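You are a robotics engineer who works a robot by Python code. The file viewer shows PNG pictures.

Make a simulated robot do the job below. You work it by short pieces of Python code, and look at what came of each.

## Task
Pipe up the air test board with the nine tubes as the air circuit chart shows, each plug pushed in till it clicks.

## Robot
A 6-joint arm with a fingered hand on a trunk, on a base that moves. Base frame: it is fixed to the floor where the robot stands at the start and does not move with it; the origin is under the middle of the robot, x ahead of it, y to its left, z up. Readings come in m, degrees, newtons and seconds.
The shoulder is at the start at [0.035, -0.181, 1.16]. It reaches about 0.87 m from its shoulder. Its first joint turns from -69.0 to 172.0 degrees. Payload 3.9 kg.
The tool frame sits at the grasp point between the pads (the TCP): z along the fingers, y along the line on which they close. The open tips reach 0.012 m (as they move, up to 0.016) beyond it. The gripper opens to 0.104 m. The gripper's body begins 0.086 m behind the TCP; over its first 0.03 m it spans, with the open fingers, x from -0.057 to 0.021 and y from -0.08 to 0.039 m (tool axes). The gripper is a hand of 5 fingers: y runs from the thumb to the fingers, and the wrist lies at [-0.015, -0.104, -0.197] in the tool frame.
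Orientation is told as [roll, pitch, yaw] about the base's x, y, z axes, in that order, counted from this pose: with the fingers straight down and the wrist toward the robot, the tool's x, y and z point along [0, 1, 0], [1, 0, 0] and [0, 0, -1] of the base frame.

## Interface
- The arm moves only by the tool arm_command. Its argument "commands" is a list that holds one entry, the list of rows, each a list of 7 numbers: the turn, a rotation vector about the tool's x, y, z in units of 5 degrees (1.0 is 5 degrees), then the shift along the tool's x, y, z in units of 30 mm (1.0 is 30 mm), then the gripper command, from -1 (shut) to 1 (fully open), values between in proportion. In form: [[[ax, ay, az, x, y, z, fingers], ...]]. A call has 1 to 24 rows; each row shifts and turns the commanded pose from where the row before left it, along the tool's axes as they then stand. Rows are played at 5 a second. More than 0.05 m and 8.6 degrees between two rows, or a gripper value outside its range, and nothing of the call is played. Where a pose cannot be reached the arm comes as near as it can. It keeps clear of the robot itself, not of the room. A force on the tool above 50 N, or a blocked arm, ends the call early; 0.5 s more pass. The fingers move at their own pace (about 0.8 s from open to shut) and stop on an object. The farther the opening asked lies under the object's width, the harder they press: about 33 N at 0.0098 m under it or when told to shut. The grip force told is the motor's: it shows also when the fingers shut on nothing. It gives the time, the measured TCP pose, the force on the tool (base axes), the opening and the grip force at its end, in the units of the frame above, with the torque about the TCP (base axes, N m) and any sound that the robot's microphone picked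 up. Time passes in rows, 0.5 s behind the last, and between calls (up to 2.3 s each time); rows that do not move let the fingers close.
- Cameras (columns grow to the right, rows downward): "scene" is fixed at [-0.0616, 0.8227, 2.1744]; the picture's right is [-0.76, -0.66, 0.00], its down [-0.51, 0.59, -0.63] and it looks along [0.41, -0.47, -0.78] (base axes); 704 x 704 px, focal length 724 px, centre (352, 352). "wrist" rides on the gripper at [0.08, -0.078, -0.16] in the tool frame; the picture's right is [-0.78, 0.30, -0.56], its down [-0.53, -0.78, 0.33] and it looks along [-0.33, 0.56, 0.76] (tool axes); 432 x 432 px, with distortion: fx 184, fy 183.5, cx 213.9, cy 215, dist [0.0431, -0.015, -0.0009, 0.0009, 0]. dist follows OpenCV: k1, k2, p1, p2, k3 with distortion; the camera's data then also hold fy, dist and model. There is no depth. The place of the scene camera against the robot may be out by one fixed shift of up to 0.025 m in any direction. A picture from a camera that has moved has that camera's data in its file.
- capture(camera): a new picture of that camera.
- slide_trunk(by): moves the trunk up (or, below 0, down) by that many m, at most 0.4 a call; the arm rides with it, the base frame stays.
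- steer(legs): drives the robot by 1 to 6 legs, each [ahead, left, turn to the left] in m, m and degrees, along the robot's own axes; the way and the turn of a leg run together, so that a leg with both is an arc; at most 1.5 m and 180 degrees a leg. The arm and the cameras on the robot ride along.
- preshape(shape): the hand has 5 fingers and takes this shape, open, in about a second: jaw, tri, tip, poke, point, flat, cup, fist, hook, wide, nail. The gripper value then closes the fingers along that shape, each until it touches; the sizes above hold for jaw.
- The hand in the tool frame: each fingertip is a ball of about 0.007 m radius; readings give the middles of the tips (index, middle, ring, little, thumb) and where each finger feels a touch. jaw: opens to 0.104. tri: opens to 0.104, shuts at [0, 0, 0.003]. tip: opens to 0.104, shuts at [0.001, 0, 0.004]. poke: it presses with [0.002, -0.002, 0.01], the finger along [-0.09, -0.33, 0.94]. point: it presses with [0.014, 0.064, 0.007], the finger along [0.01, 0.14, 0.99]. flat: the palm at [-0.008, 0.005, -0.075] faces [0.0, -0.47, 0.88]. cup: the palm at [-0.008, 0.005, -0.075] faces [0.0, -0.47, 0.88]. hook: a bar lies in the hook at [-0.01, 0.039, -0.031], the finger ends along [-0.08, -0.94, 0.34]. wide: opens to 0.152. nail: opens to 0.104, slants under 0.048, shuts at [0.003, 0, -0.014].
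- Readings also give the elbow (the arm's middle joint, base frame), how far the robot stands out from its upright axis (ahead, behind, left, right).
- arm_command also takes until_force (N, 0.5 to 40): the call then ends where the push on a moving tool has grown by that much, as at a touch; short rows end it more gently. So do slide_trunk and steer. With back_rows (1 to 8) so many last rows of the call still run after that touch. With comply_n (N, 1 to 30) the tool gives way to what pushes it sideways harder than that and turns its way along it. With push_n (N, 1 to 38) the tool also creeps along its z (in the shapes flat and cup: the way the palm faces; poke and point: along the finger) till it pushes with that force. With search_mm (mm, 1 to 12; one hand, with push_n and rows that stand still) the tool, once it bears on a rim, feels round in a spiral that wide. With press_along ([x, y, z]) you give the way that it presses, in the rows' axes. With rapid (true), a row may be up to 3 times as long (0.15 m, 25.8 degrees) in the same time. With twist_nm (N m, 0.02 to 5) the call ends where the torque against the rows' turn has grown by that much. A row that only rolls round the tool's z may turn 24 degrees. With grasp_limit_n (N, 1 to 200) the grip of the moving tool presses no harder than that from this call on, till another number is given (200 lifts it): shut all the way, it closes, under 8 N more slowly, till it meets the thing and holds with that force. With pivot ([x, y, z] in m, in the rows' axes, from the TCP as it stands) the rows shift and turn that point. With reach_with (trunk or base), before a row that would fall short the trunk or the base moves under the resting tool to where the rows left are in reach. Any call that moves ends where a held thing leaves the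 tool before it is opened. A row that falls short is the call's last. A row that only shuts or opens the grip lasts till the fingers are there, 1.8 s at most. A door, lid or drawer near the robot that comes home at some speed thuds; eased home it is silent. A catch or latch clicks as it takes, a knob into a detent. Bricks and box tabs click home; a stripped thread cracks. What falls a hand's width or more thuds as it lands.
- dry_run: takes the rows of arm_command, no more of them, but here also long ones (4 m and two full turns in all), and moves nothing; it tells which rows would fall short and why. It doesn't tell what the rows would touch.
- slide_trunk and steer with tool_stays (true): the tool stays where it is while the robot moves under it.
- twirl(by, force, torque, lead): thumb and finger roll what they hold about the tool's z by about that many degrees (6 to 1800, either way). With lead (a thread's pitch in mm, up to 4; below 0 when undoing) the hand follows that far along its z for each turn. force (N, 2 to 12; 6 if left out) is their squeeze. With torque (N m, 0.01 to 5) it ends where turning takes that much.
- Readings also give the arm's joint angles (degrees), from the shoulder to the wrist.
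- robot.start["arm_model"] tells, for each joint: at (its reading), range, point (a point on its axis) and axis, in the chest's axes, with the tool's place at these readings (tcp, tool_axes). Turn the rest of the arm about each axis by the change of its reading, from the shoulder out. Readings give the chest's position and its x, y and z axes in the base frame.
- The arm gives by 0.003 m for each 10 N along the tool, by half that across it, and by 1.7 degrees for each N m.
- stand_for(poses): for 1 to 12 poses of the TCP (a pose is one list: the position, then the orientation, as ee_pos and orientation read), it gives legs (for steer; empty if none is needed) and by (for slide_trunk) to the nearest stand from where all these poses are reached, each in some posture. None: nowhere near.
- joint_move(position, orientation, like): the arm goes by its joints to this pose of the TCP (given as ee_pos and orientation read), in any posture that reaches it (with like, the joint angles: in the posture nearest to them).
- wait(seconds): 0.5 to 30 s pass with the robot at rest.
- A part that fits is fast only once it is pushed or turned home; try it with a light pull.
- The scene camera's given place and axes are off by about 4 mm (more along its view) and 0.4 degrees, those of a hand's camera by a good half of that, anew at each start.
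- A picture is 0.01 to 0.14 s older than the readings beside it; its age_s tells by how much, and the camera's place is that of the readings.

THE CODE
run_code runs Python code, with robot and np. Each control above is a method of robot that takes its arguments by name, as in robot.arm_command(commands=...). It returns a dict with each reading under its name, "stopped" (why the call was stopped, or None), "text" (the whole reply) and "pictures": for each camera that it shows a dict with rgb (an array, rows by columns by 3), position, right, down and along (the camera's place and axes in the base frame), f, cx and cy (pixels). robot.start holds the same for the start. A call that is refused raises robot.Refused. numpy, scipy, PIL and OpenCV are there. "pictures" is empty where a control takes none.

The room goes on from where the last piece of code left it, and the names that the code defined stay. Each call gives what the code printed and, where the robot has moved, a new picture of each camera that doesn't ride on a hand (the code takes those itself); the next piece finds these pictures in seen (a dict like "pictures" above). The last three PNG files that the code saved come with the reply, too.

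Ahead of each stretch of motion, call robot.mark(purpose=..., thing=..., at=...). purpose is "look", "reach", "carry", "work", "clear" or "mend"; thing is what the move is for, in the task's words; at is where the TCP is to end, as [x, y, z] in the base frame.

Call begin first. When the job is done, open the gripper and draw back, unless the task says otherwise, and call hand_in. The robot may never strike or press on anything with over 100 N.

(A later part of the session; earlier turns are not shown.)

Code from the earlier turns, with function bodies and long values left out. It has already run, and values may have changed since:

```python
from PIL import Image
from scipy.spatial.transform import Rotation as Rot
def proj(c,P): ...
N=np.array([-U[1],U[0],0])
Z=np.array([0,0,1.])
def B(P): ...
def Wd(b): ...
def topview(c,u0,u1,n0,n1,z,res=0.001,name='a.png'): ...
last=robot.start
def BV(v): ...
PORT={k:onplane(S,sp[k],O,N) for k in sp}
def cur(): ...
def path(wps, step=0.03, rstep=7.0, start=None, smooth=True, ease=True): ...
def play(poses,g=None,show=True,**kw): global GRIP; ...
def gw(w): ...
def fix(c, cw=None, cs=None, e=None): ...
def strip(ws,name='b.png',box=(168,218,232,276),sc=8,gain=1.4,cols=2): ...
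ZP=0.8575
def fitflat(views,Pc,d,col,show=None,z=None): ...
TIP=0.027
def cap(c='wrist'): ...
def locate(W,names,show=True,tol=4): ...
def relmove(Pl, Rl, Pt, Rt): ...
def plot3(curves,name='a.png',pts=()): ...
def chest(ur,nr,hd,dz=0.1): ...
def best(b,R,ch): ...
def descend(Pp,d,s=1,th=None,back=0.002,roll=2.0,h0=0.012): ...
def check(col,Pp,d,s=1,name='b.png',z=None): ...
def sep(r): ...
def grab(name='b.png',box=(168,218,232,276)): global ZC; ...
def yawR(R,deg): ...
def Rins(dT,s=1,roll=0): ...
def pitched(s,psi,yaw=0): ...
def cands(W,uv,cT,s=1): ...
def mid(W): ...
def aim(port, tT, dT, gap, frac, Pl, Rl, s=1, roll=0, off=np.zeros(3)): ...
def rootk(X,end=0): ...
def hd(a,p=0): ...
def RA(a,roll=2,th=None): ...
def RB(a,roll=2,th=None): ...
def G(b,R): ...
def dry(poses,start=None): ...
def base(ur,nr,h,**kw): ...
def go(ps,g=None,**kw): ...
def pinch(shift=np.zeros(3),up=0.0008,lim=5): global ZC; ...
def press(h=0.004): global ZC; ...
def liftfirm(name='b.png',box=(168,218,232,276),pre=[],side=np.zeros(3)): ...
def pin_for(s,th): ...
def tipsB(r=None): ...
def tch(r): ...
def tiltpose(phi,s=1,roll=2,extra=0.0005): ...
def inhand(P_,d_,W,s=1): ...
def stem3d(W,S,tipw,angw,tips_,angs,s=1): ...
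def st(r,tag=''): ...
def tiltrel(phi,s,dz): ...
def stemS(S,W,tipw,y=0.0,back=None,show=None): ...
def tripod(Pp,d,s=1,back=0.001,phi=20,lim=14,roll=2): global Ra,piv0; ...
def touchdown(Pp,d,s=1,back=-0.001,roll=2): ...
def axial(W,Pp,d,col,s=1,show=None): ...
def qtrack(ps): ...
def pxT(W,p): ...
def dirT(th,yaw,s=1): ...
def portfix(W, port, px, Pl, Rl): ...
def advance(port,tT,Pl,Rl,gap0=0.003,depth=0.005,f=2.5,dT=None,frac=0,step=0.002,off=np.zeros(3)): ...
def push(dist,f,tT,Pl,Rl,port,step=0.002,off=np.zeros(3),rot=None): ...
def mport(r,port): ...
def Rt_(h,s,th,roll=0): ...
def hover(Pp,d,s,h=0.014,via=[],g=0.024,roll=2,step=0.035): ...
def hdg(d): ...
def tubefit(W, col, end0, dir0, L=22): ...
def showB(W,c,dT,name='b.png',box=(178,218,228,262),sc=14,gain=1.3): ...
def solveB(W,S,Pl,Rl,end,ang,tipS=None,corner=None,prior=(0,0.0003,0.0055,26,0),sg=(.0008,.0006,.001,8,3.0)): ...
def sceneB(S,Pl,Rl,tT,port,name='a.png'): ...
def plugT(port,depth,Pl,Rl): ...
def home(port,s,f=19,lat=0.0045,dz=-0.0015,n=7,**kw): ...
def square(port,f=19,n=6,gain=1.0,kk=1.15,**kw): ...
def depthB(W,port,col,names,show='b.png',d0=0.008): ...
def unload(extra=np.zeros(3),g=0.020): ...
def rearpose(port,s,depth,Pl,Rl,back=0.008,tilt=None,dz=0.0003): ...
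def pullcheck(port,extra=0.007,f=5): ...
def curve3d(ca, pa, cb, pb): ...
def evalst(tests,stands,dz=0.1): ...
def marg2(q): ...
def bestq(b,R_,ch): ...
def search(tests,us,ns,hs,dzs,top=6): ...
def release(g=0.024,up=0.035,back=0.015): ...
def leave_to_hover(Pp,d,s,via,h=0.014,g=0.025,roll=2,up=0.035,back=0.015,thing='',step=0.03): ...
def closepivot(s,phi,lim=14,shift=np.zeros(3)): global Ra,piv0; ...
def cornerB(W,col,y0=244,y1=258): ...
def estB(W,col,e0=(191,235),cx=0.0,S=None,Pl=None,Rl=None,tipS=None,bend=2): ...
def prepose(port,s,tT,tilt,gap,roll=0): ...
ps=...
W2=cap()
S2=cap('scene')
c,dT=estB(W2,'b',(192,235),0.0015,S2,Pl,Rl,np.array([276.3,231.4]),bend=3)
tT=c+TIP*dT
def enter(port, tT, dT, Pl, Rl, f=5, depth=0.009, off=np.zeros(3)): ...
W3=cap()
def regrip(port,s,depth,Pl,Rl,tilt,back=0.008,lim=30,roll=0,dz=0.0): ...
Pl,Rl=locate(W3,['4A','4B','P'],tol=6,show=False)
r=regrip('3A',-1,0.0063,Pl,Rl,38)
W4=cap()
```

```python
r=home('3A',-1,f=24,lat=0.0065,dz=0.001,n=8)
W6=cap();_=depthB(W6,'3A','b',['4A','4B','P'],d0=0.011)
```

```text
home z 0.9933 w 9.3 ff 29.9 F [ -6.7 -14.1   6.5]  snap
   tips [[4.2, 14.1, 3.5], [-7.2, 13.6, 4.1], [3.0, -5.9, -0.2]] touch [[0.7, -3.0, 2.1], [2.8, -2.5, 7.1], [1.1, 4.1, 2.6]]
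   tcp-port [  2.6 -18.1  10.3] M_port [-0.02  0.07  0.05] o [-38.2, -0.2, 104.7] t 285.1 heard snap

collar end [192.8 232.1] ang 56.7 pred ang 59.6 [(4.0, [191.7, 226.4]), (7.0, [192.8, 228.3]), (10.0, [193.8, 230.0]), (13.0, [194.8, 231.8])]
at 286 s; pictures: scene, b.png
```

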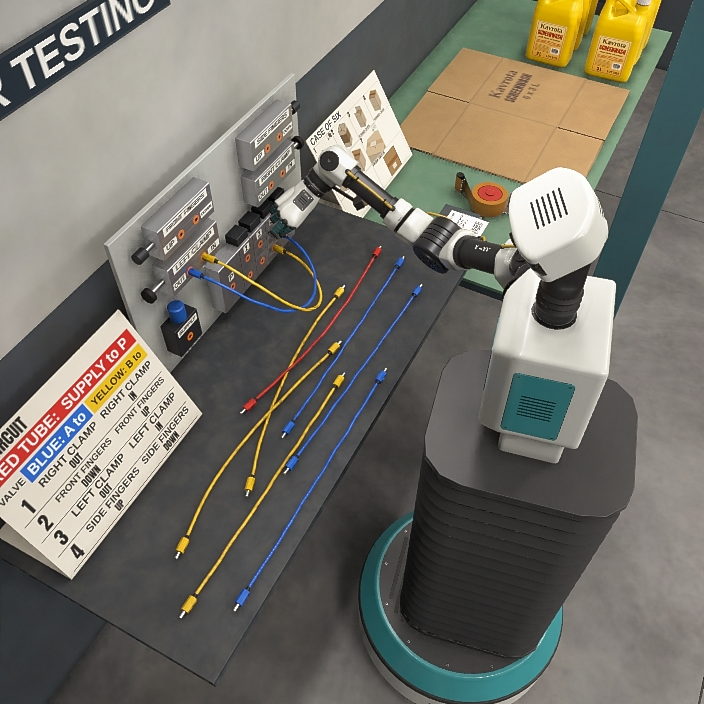

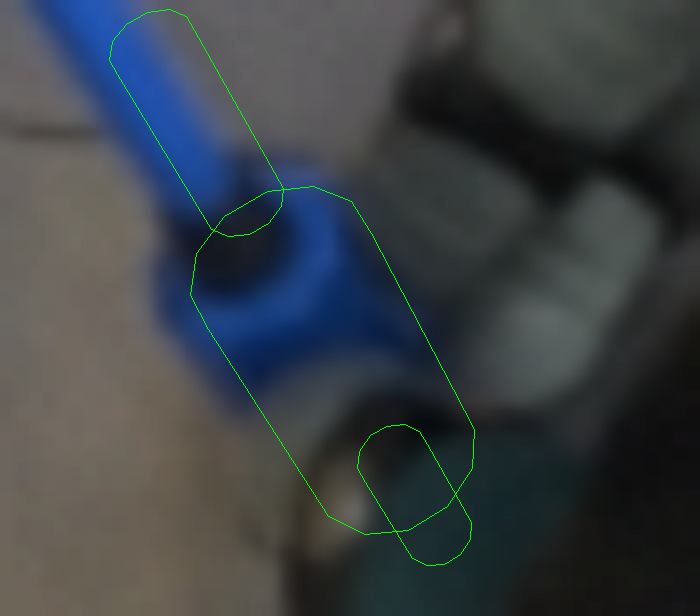

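```python
r=pullcheck('3A',extra=0.008)
S=cap('scene');Sf=fix(S);W=cap()
topview(Sf,-0.15,0.35,-0.42,0.02,ZP,0.0005,'a.png')
Image.fromarray(W['rgb']).resize((1080,1080),Image.BICUBIC).save('b.png')
```

```text
pull z 0.9921 w 8.2 ff 30.3 F [0.6 8.4 1.3]  
   tips [[1.9, 13.6, 4.6], [-10.9, 10.6, 4.0], [-0.5, -6.2, -0.6]] touch [[-0.3, -4.9, 0.8], [4.0, -2.2, 6.7], [1.5, 3.6, 4.1]]
   tcp-port [ -0.8 -20.5   9.1] M_port [-0.1  -0.01  0.05] o [-38.5, 0.2, 104.1] t 286.6 heard None
at 287 s; pictures: scene, a.png, b.png
```

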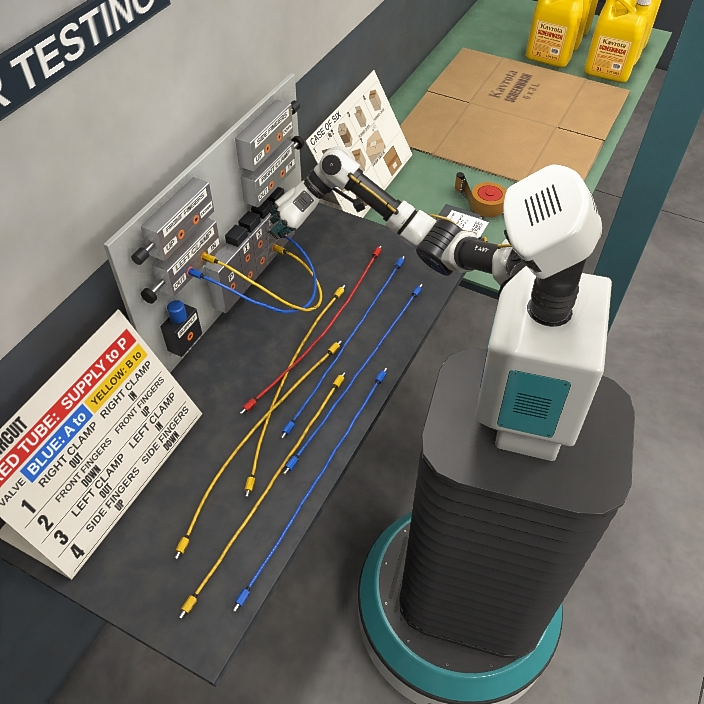

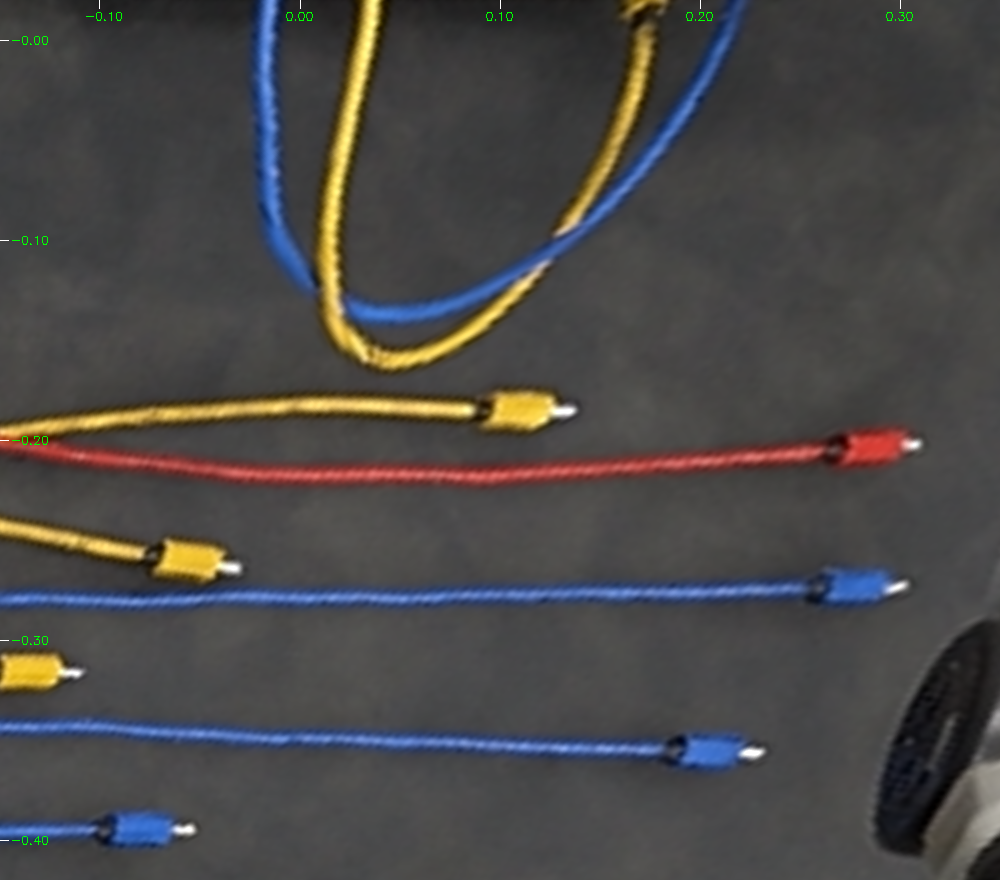

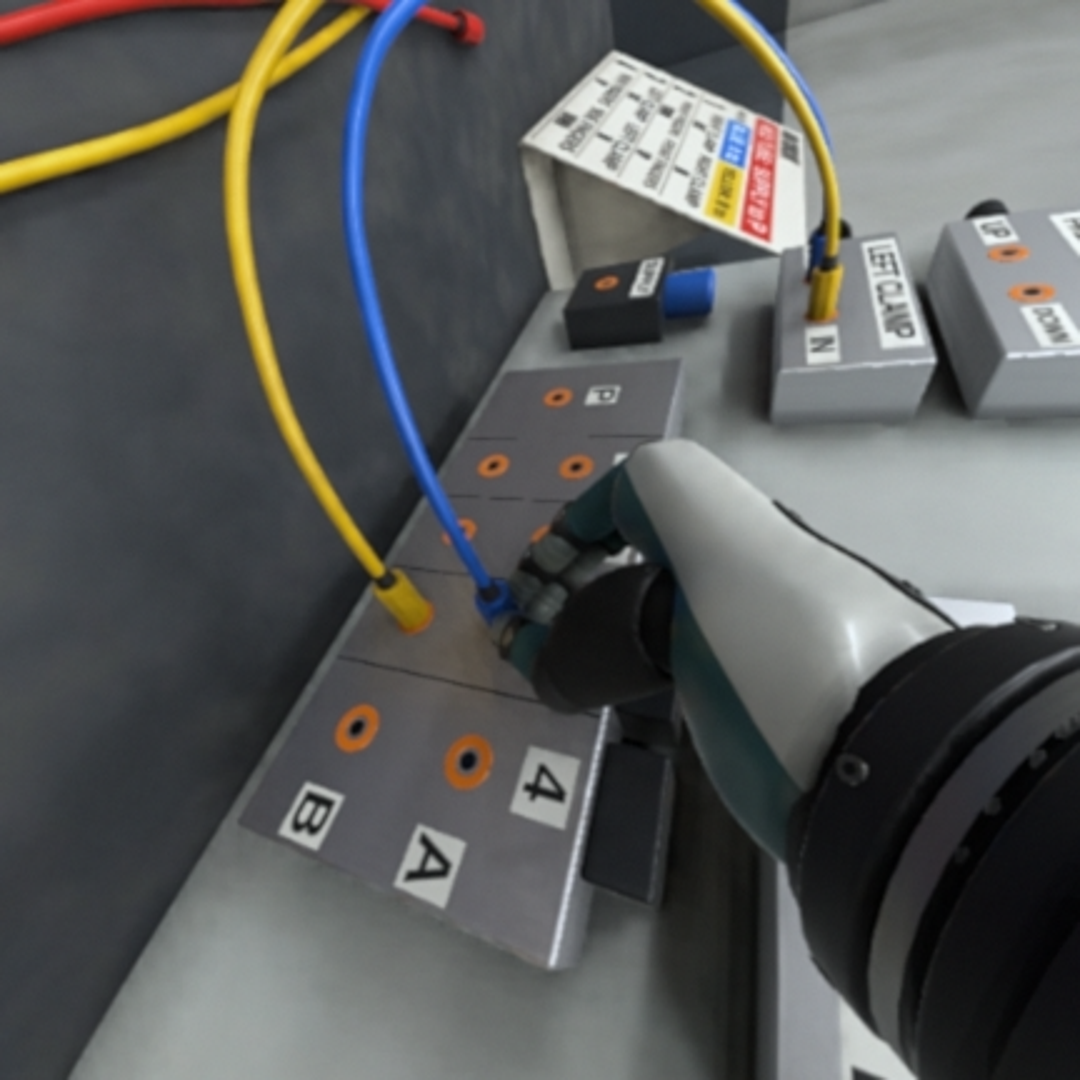

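```python
Pl,Rl=locate(W,['4A','4B','P','1B','1A'],tol=6,show=False);Wf=fix(W,e=np.r_[Pl-W['tcp'],Rot.from_matrix(Rl@W['R'].T).as_rotvec()])
tv=lambda pts,u0=-0.15,n1=0.02,res=0.0005: proj(Sf,np.array([Wd([u0+x*res,n1-y*res,ZP]) for x,y in pts]))
w25=lambda pts:[(np.array(p)+.5)/2.5-.5 for p in pts]
print('y1');_=curve3d(Wf,w25([(330,505),(270,385),(238,250),(240,120),(300,5)]),Sf,tv([(645,30),(620,140),(570,230),(510,295),(440,350),(385,360),(345,335),(328,270),(340,150)]))
print('b1');_=curve3d(Wf,w25([(440,520),(385,380),(355,240),(360,100),(400,5)]),Sf,tv([(740,0),(690,100),(610,200),(530,265),(450,305),(380,315),(320,298),(280,250),(265,150)]))
Pp,d=fitflat([S],Wd([.109,-.185,ZP]),hd(0),'y',show='a.png');print(B(Pp),hdg(d))
```

```text
y1
[ 0.104 -0.074  0.925] 0.0
[ 0.088 -0.117  0.919] 0.1
[ 0.017 -0.139  0.861] 0.2
[ 0.01  -0.175  0.893] 0.1
[ 0.002 -0.193  0.932] 0.0
b1
[ 0.103 -0.069  0.973] 0.3
[ 0.082 -0.113  0.963] 0.2
[-0.027 -0.123  0.885] 0.1
[ 0.019 -0.17   0.951] 0.0
[-0.009 -0.185  0.959] 0.3
[ 0.1062 -0.1849  0.8575] -1.113293158059599
at 287 s; pictures: a.png
```

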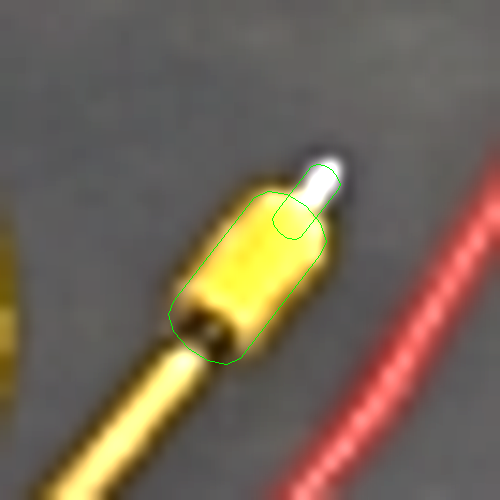

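```python
TH=0;PIN=np.array([0.0,-0.0005,0.004]);Pp=Wd([.108,-.185,ZP]);d=hd(0)
r=leave_to_hover(Pp,d,-1,[(Wd([.135,-.13,1.025]),Rt_(55,-1,18)),(Wd([.125,-.19,.97]),Rt_(15,-1,3))],thing='plug of the second yellow tube',up=0.028)
W,P_,d_=check('y',Pp,d,s=-1);print(B(P_),hdg(d_))
Image.fromarray(W['rgb']).resize((1080,1080),Image.BICUBIC).save('c.png')
```

```text
18 rows; q2 34 59 q4 max 117 q6 min -81 err 0.1
t 290.8 B [ 0.1085 -0.187   0.8757] o [0.0, 2.4, 13.9] F(u,n,z) [-0.5  0.2  0.1] w 0.0262 ff 0.0 q [  5  34 108  24 -76  21] | stop: None {"joints allow a turn about the tool's z of": [100.0, -100.0]}
   plug vs pinch: fwd -0.0009 y 0.0025 up -0.0163 yaw -2.7
[ 0.1085 -0.1871  0.8575] -2.612100180970298
at 291 s; pictures: scene, b.png, c.png
```

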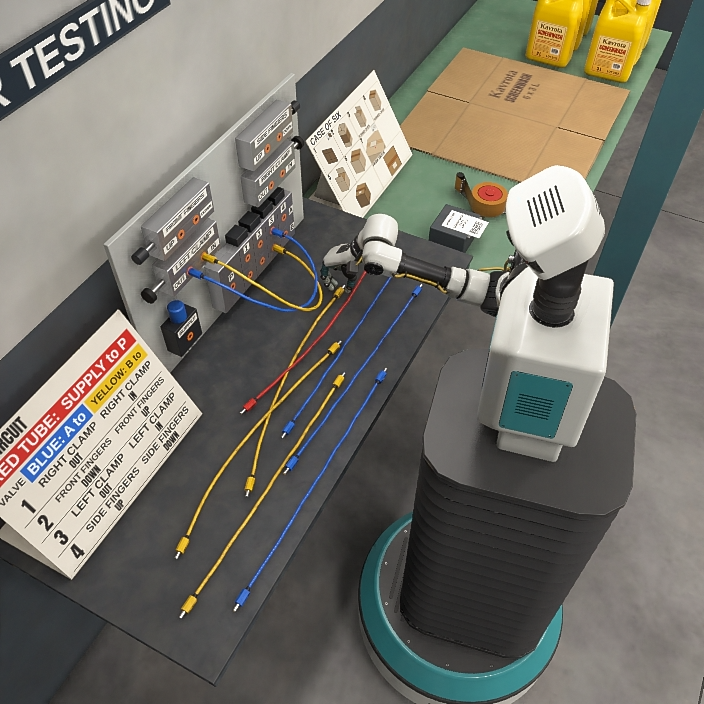

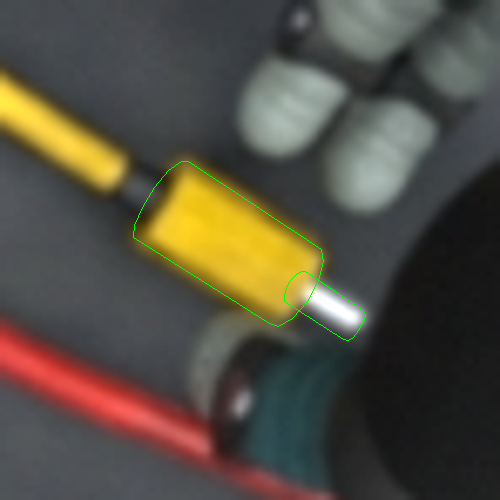

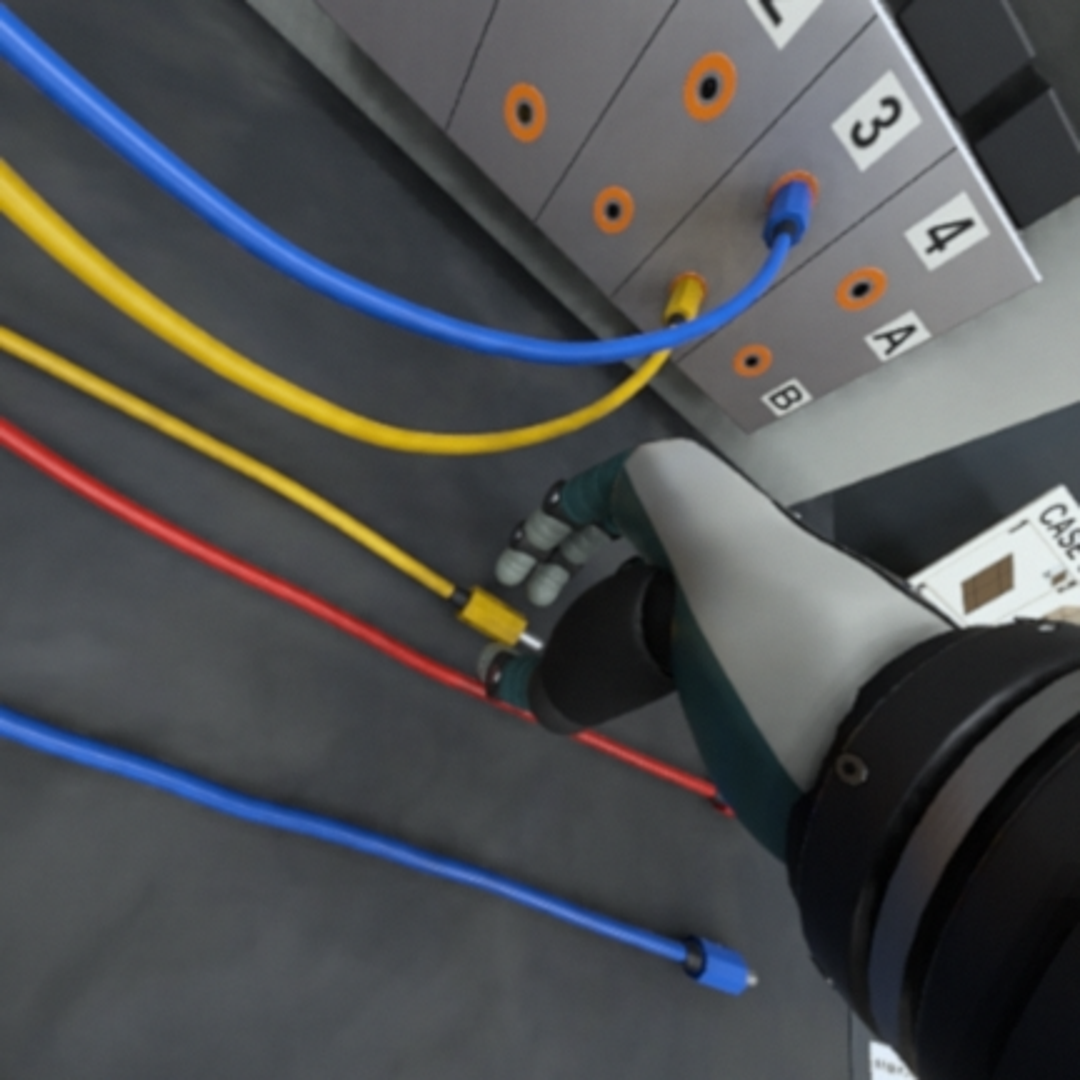

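```python
def pick(Pp,d,s,col,phi,thing,cx=None):
    cx=(0.0006 if s<0 else -0.0008) if cx is None else cx
    touchdown(Pp,d,s=s,back=s*cx)
    Wt=cap();c,dT=axial(Wt,Pp,d,col,s=s,show='a.png');P,R=cur()
    assert np.abs(c[:2]).max()<0.005
    sh=np.clip(np.array([c[0]-cx,c[1]+0.0008,0]),-.003,.003)
    robot.mark(purpose='work',thing=thing,at=(Pp+0.010*Z).tolist())
    Ws=closepivot(s,phi,13,shift=R@sh)
    strip([Wt]+Ws,'b.png',cols=2,sc=8,gain=1.3,box=(165,215,232,272));return Ws
Pp=P_;d=hd(-2)
Ws=pick(Pp,d,-1,'y',31,'plug of the second yellow tube')
c,dT=estB(Ws[2],'y',(192,235),0.0005)
```

```text
touch z 0.8623 w 26.8 ff 0.0 F [-0.9  0.3  0.5] stopped in row 4: the force on the tool changed by 
   tips [[8.8, 20.3, 3.8], [-8.5, 19.3, 3.5], [-0.2, -20.7, 2.8]] touch [[1.9, -0.5, 8.1], None, None]
   in hand c [2.1 0.6 5.5] theta 0.1 yaw 1.1 world pitch 0.0
close z 0.8625 w 11.1 ff 4.8 F [-0.3 -0.7  1.7]  
   tips [[8.4, 10.9, 4.4], [-9.5, 10.8, 3.7], [-0.3, -15.7, 2.4]] touch [[-0.6, -4.4, -0.4], [0.2, -4.6, 0.0], [0.3, 6.7, 1.0]]
pivot z 0.8677 w 11.2 ff 4.4 F [-1.3  0.2  3.8]  
   tips [[9.2, 9.4, 2.7], [-9.7, 10.3, 3.5], [-0.7, -13.9, 3.4]] touch [[2.4, -0.9, 5.4], [3.0, -5.0, 2.7], [1.2, 5.6, -0.4]]
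firm z 0.8682 w 8.9 ff 10.2 F [-1.1 -0.   0.6]  
   tips [[8.6, 10.8, 5.1], [-7.9, 9.2, 4.1], [0.2, -13.1, 2.6]] touch [[-0.3, -3.9, -1.6], [0.9, -3.4, 4.1], [0.0, 4.4, 0.7]]
   end [191.5 236.8] ang 47.9 corner 212.8 c [ 1.1 -1.3  6.8] theta 31.8 yaw 4.7 tip [-21.8   0.9  20.9] res [ 0.2 -0.6 -0.3  0.6]
at 297 s; pictures: scene, a.png, b.png
```

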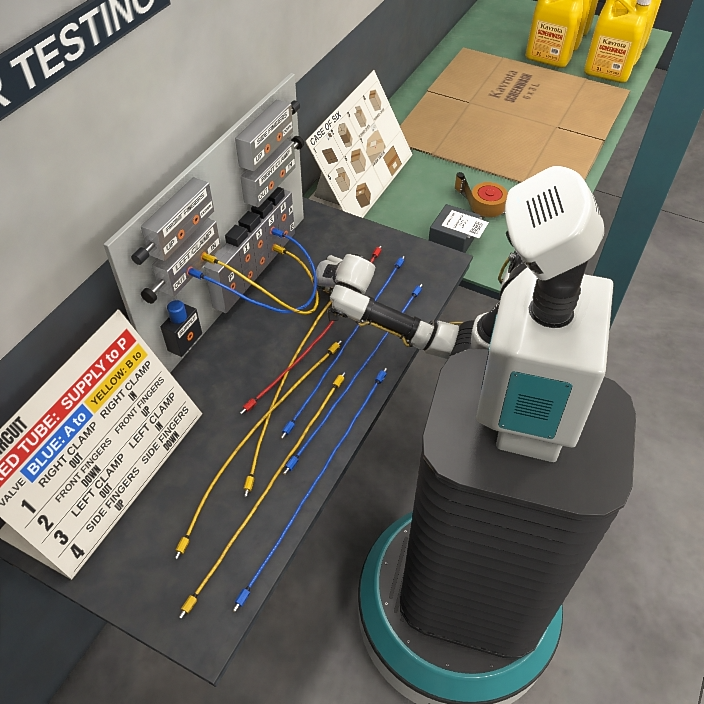

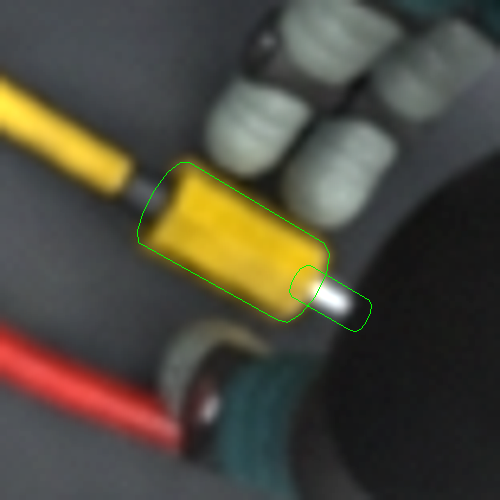

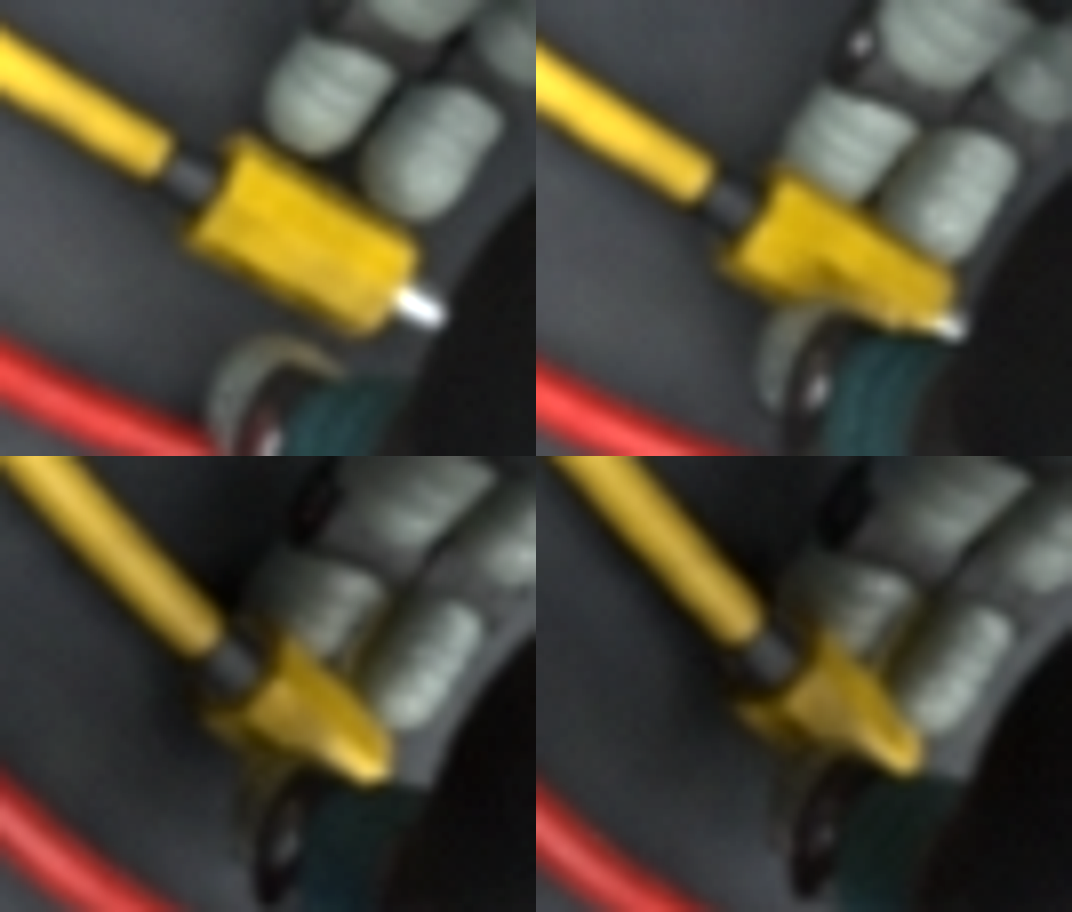

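```python
TH=30;PIN=np.array([0.001,-0.001,0.006])
robot.mark(purpose='carry',thing='yellow tube plug to valve 2 B',at=(PORT['2B']-0.04*N).tolist())
ps=path([G((.108,-.192,.878),Rt_(0,-1,30,2)),G((.105,-.215,.90),Rt_(15,-1,29,1))],step=0.011,rstep=4)
r=go(ps,-1,show=False);st(r,'lift');W4=cap();c,dT=estB(W4,'y',(192,236),0.001)
strip([Ws[2],W4],'b.png',cols=2,sc=8,gain=1.3,box=(165,215,232,272))
tT=c+TIP*dT
wp=[G((.095,-.225,.96),Rt_(42,-1,30,0)),G((.075,-.17,1.0),Rt_(68,-1,30,3)),G((.055,-.085,.99),Rt_(88,-1,30,8)),prepose('2B',-1,tT,31,0.02,10),prepose('2B',-1,tT,31,0.012,10)]
ps=path(wp,step=0.02,rstep=6);tr=qtrack(ps);print(len(ps),tr[::3],tr[-1]);print(dry(ps))
print('thumb side up?',wp[-1][1]@np.array([0,-1,0]))
```

```text
lift z 0.9080 w 6.3 ff 12.5 F [ 0.1 -0.  -0.2]  
   tips [[8.6, 10.6, 4.2], [-7.9, 9.2, 4.1], [0.3, -12.6, 2.8]] touch [[1.1, -3.9, -1.4], [1.7, -3.1, 4.4], [-0.1, 5.1, 0.6]]
   end [190.7 237. ] ang 50.7 corner 212.2 c [ 1.6 -1.7  7.1] theta 31.7 yaw 4.3 tip [-21.3   0.3  21.2] res [ 0.4 -0.8 -1.1  0.4]
19 [([2, 21, 119, -2, -80, -10], np.float64(0.0), 24), ([-5, 39, 128, 18, -74, -11], np.float64(0.1), 15), ([-5, 56, 128, 39, -64, -18], np.float64(0.1), 16), ([11, 51, 119, 57, -73, -44], np.float64(0.0), 24), ([28, 37, 102, 57, -88, -69], np.float64(0.0), 27), ([36, 29, 87, 52, -90, -85], np.float64(0.0), 25), ([40, 25, 74, 48, -86, -94], np.float64(0.0), 29)] ([40, 25, 74, 48, -86, -94], np.float64(0.0), 29)
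every row is in reach
fingertips at the last pose, as now bent (base frame): [[0.92, -0.027, 0.925], [0.934, -0.023, 0.934], [0.915, -0.03, 1.004], [0.921, -0.026, 1.014], [0.932, -0.045, 0.934]]
thumb side up? [ 0.2344 -0.9565  0.1736]
at 299 s; pictures: scene, b.png
```

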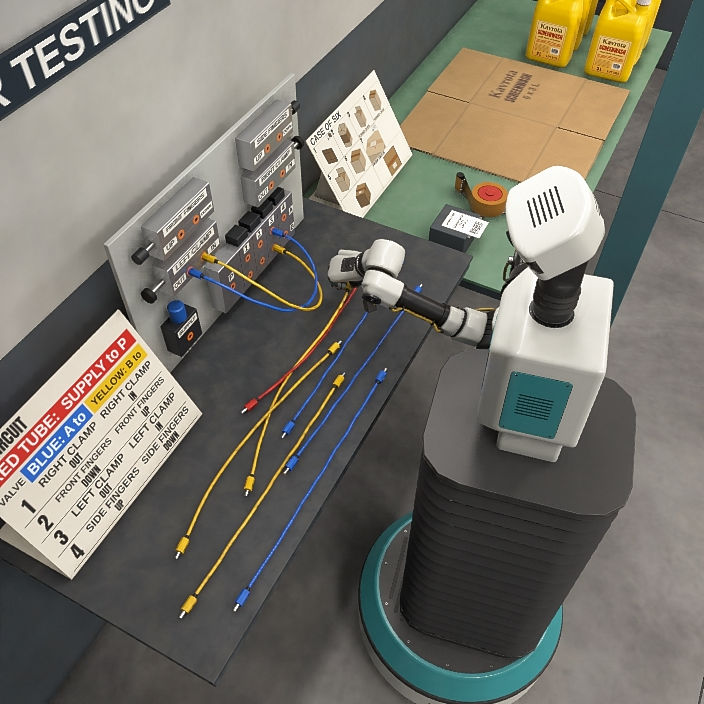

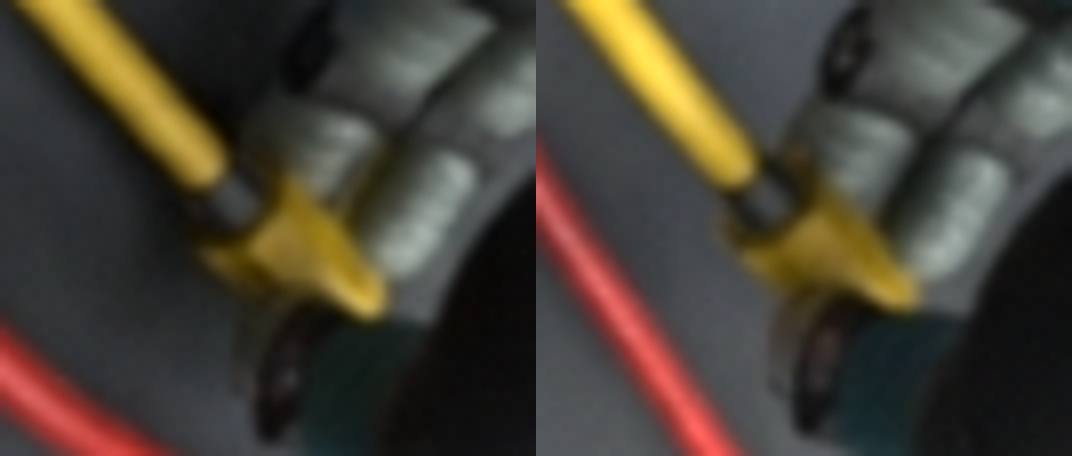

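```python
r=go(ps,-1,show=False);st(r,'carry');W2=cap();S2=cap('scene')
Pl,Rl=locate(W2,['4A','4B','P','1B','SUP'])
c,dT=estB(W2,'y',(191,236),0.0015,bend=2);tT=c+TIP*dT;print('tip-port',BV(Pl+Rl@tT-PORT['2B']))
sceneB(S2,Pl,Rl,tT,'2B');showB(W2,c,dT);Image.fromarray(W2['rgb']).resize((1080,1080),Image.BICUBIC).save('c.png')
```

```text
carry z 0.9340 w 6.2 ff 13.2 F [-0.5  0.3 -0.1]  
   tips [[8.6, 11.3, 4.4], [-7.9, 9.2, 4.1], [0.3, -12.6, 2.8]] touch [[-0.1, -3.6, -0.8], [2.2, -3.6, 4.0], [-0.7, 5.8, 1.1]]
4A None; 4B ([2.9, 1.69], np.float64(1.13)); P None; 1B ([4.8, 2.57], np.float64(0.53)); SUP ([0.99, 1.31], np.float64(1.49)); 
loc-read [-0.0001 -0.0014 -0.0005] rms px 0.08
   end [190.8 236.7] ang 60.5 corner 207.3 c [ 4.7 -2.3  8.2] theta 42.2 yaw 4.5 tip [-15.3  -0.1  26.3] res [ 0.8 -0.9 -1.1  1.1]
tip-port [ 0.0017 -0.0161 -0.0088]
pred tip px [268.2677 264.6332] port px [262.0078 260.3229]
at 304 s; pictures: scene, a.png, b.png, c.png
```

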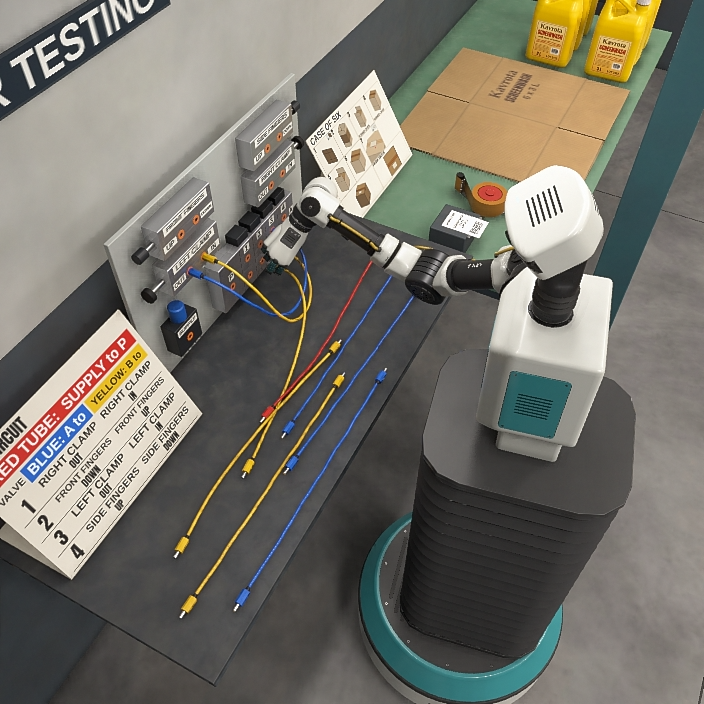

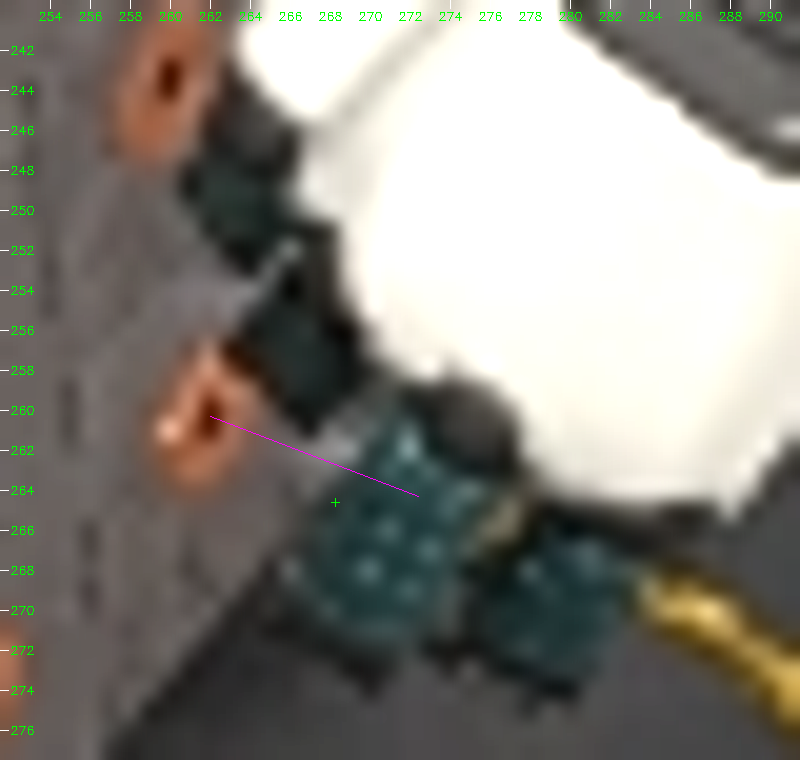

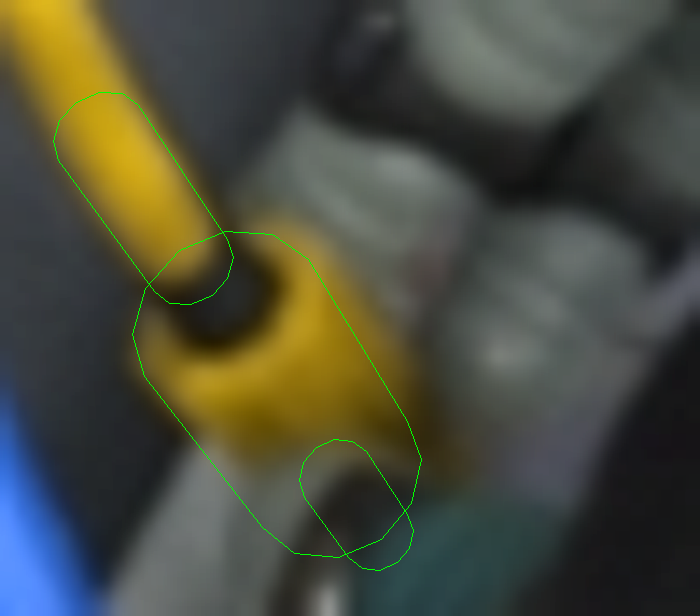

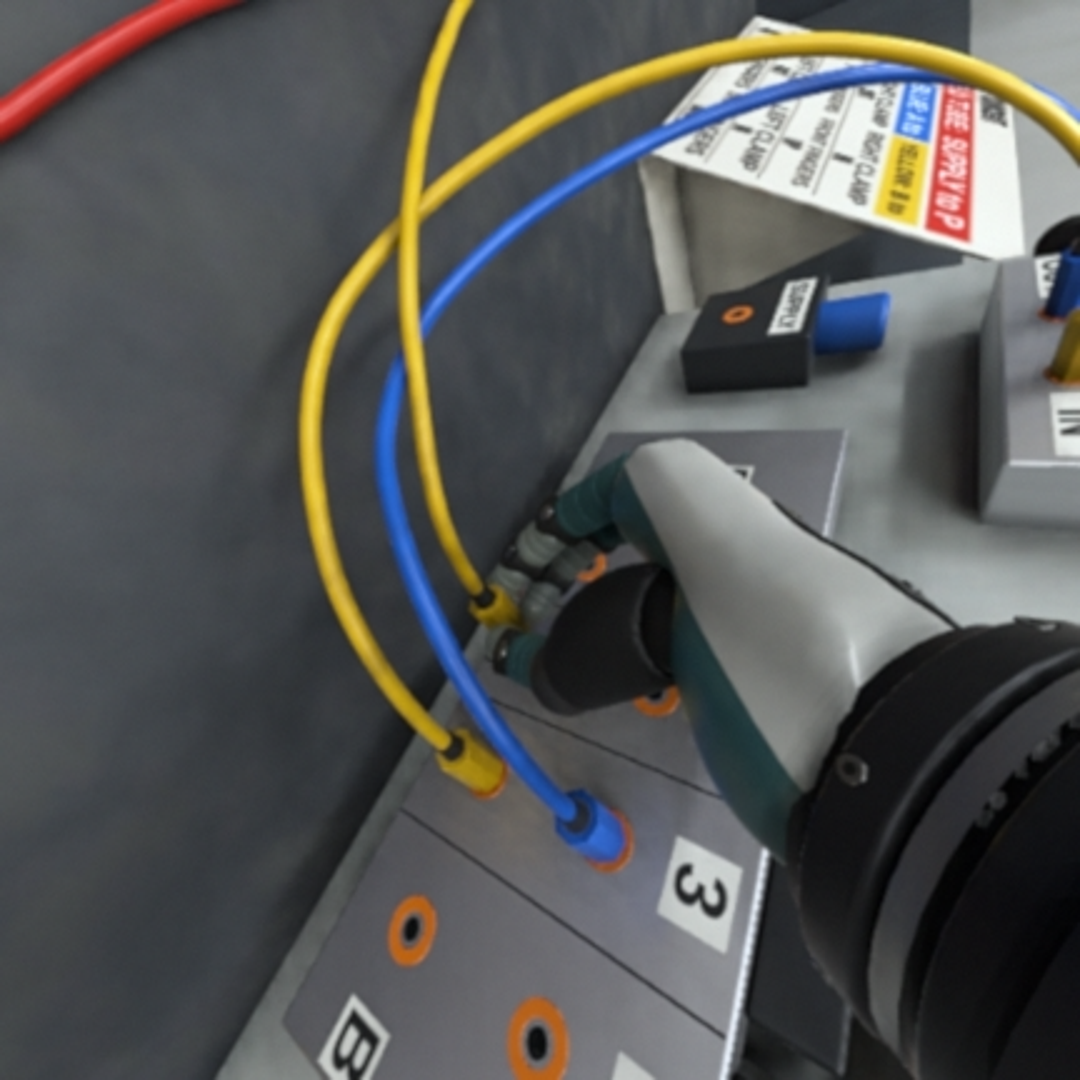

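```python
e=tubefit(W2,'y',(191,236),(-1,-1.4),L=12);print(e)
c,dT=solveB(W2,None,Pl,Rl,e[0],e[1]-3,None,212.4,prior=(0.0015,-0.0008,0.006,30,0),sg=(.0012,.0008,.001,10,3.0));tT=c+TIP*dT
print('tip-port',BV(Pl+Rl@tT-PORT['2B']));sceneB(S2,Pl,Rl,tT,'2B');showB(W2,c,dT,gain=1.7)
```

```text
(array([191.1045, 236.5377]), np.float64(57.863430033394145), array([0.0098, 6.0166]))
c [ 1.4 -2.2  7.1] theta 32.2 yaw 1.6 tip [-21.4  -1.5  21.4] res [ 0.6 -0.8 -1.9 -0.2]
tip-port [ 0.0018 -0.0133 -0.0014]
pred tip px [267.0697 262.0434] port px [262.0078 260.3229]
at 304 s; pictures: a.png, b.png
```

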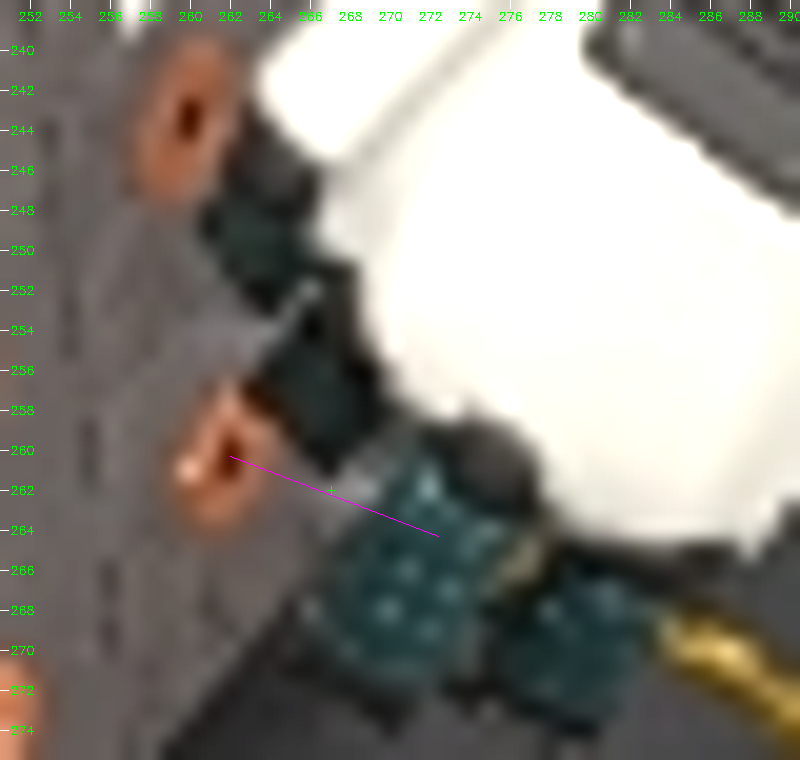

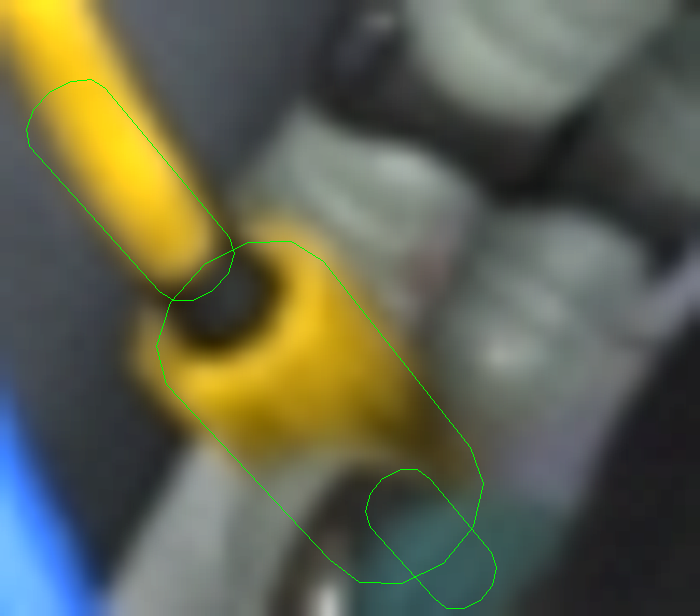

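```python
print(np.round(tT*1000,1),dT,np.round(BV(Pl+Rl@tT-PORT['2B'])*1000,1))
robot.mark(purpose='work',thing='yellow tube plug into port 2B',at=(PORT['2B']-0.02*N).tolist())
Pl,Rl=enter('2B',tT,dT,Pl,Rl)
W=cap();Pl,Rl=depthB(W,'2B','y',['4B','4A','SUP'])
```

```text
[-21.4  -1.5  21.4] [-0.8457  0.0287  0.5329] [  1.8 -13.3  -1.4]
enter z 0.9369 w 6.2 ff 12.9 F [-0.9 -2.8  0.8] stopped in row 8: the force on the tool changed by 
   tips [[8.6, 11.3, 4.4], [-7.9, 9.2, 4.1], [0.3, -12.6, 2.8]] touch [[0.5, -3.7, -0.7], [2.2, -3.4, 5.0], [0.5, 5.3, 0.5]]
   tip-port [-0.8  1.8  1.5] lev [-0.7 -0.  -0.7]
   tcp-port [ -3.3 -26.2   9.1] M_port [ 0.02  0.   -0.05] o [-30.9, 9.8, 103.8] t 305.9 heard None

collar end [190.3 236.1] ang 58.0 pred ang 50.0 [(4.0, [191.2, 236.8]), (7.0, [192.6, 238.4]), (10.0, [194.0, 240.1]), (13.0, [195.3, 241.7])]
at 306 s; pictures: scene, b.png
```

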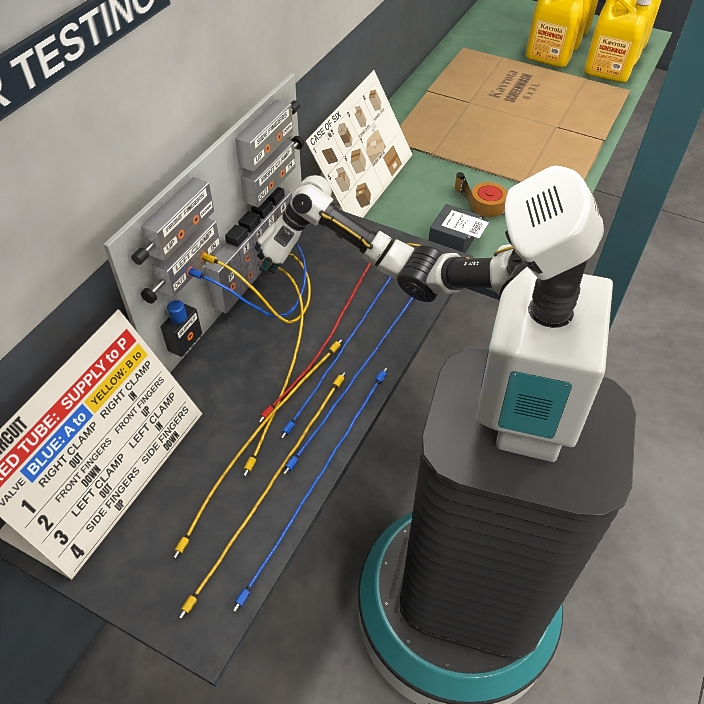

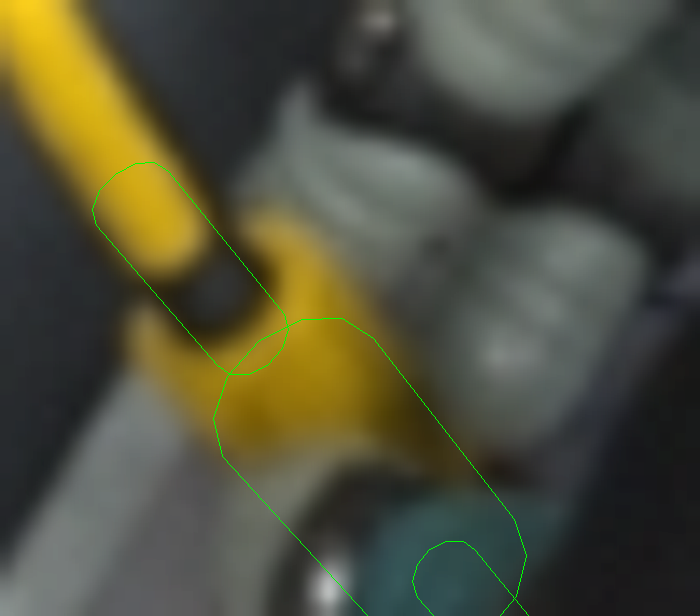

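```python
S=cap('scene');W=cap()
Pl,Rl=locate(W,['4B','4A','SUP'],tol=6)
print('tip-port',np.round(BV(Pl+Rl@tT-PORT['2B'])*1000,1),'dir',np.round(BV(Rl@dT),3))
sceneB(S,Pl,Rl,tT,'2B')
showB(W,tT-TIP*dT,dT)
print(last['text'])
Image.fromarray(W['rgb']).resize((864,864),Image.BICUBIC).save('c.png')
```

```text
4B ([2.01, -0.21], np.float64(1.13)); 4A None; SUP ([0.24, 0.15], np.float64(1.5)); 
loc-read [-0.0003 -0.001  -0.002 ] rms px 0.08
tip-port [-1.   2.2  0. ] dir [-0.026  0.999 -0.027]
pred tip px [261.032 260.28 ] port px [262.0078 260.3229]
clock: 305.9
ee_pos: [0.9416, -0.0275, 0.9369]
orientation: [-30.9, 9.8, 103.8]
wrist_force: [-2.9, 0.2, 0.8]
moment: [0.01, -0.01, -0.04]
grip_width: 0.0062
finger_force: 12.9
shape: tri
fingertips: [[0.0086, 0.0113, 0.0044], [-0.0079, 0.0092, 0.0041], [-0.0259, -0.0054, -0.0649], [-0.0367, -0.0052, -0.07], [0.0003, -0.0126, 0.0028]]
touch: [[0.0091, 0.0076, 0.0037], [-0.0057, 0.0058, 0.0091], -, -, [0.0008, -0.0073, 0.0033]]
joint angles: [43.8, 23.6, 0.0, 69.8, 46.1, -85.2, -95.8]
elbow: [0.5646, -0.1353, 1.0622]
joints allow a turn about the tool's z of: [250.0, -80.0]
trunk travel left (down, up): [-0.368, 0.089]
robot x, y, heading: [0.2112, 0.044, 25.0]
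stands out: [0.663, 0.302, 0.284, 0.476]
chest position: [0.1928, 0.0297, 1.2639]
chest axes: [[0.9063, 0.422, -0.0237], [-0.4221, 0.9065, 0.0028], [0.0227, 0.0075, 0.9997]]
stopped in row 8: the force on the tool changed by as much as was asked; the commanded pose now lies on the row's line, as far along as the tool got
at 306 s; pictures: a.png, b.png, c.png
```

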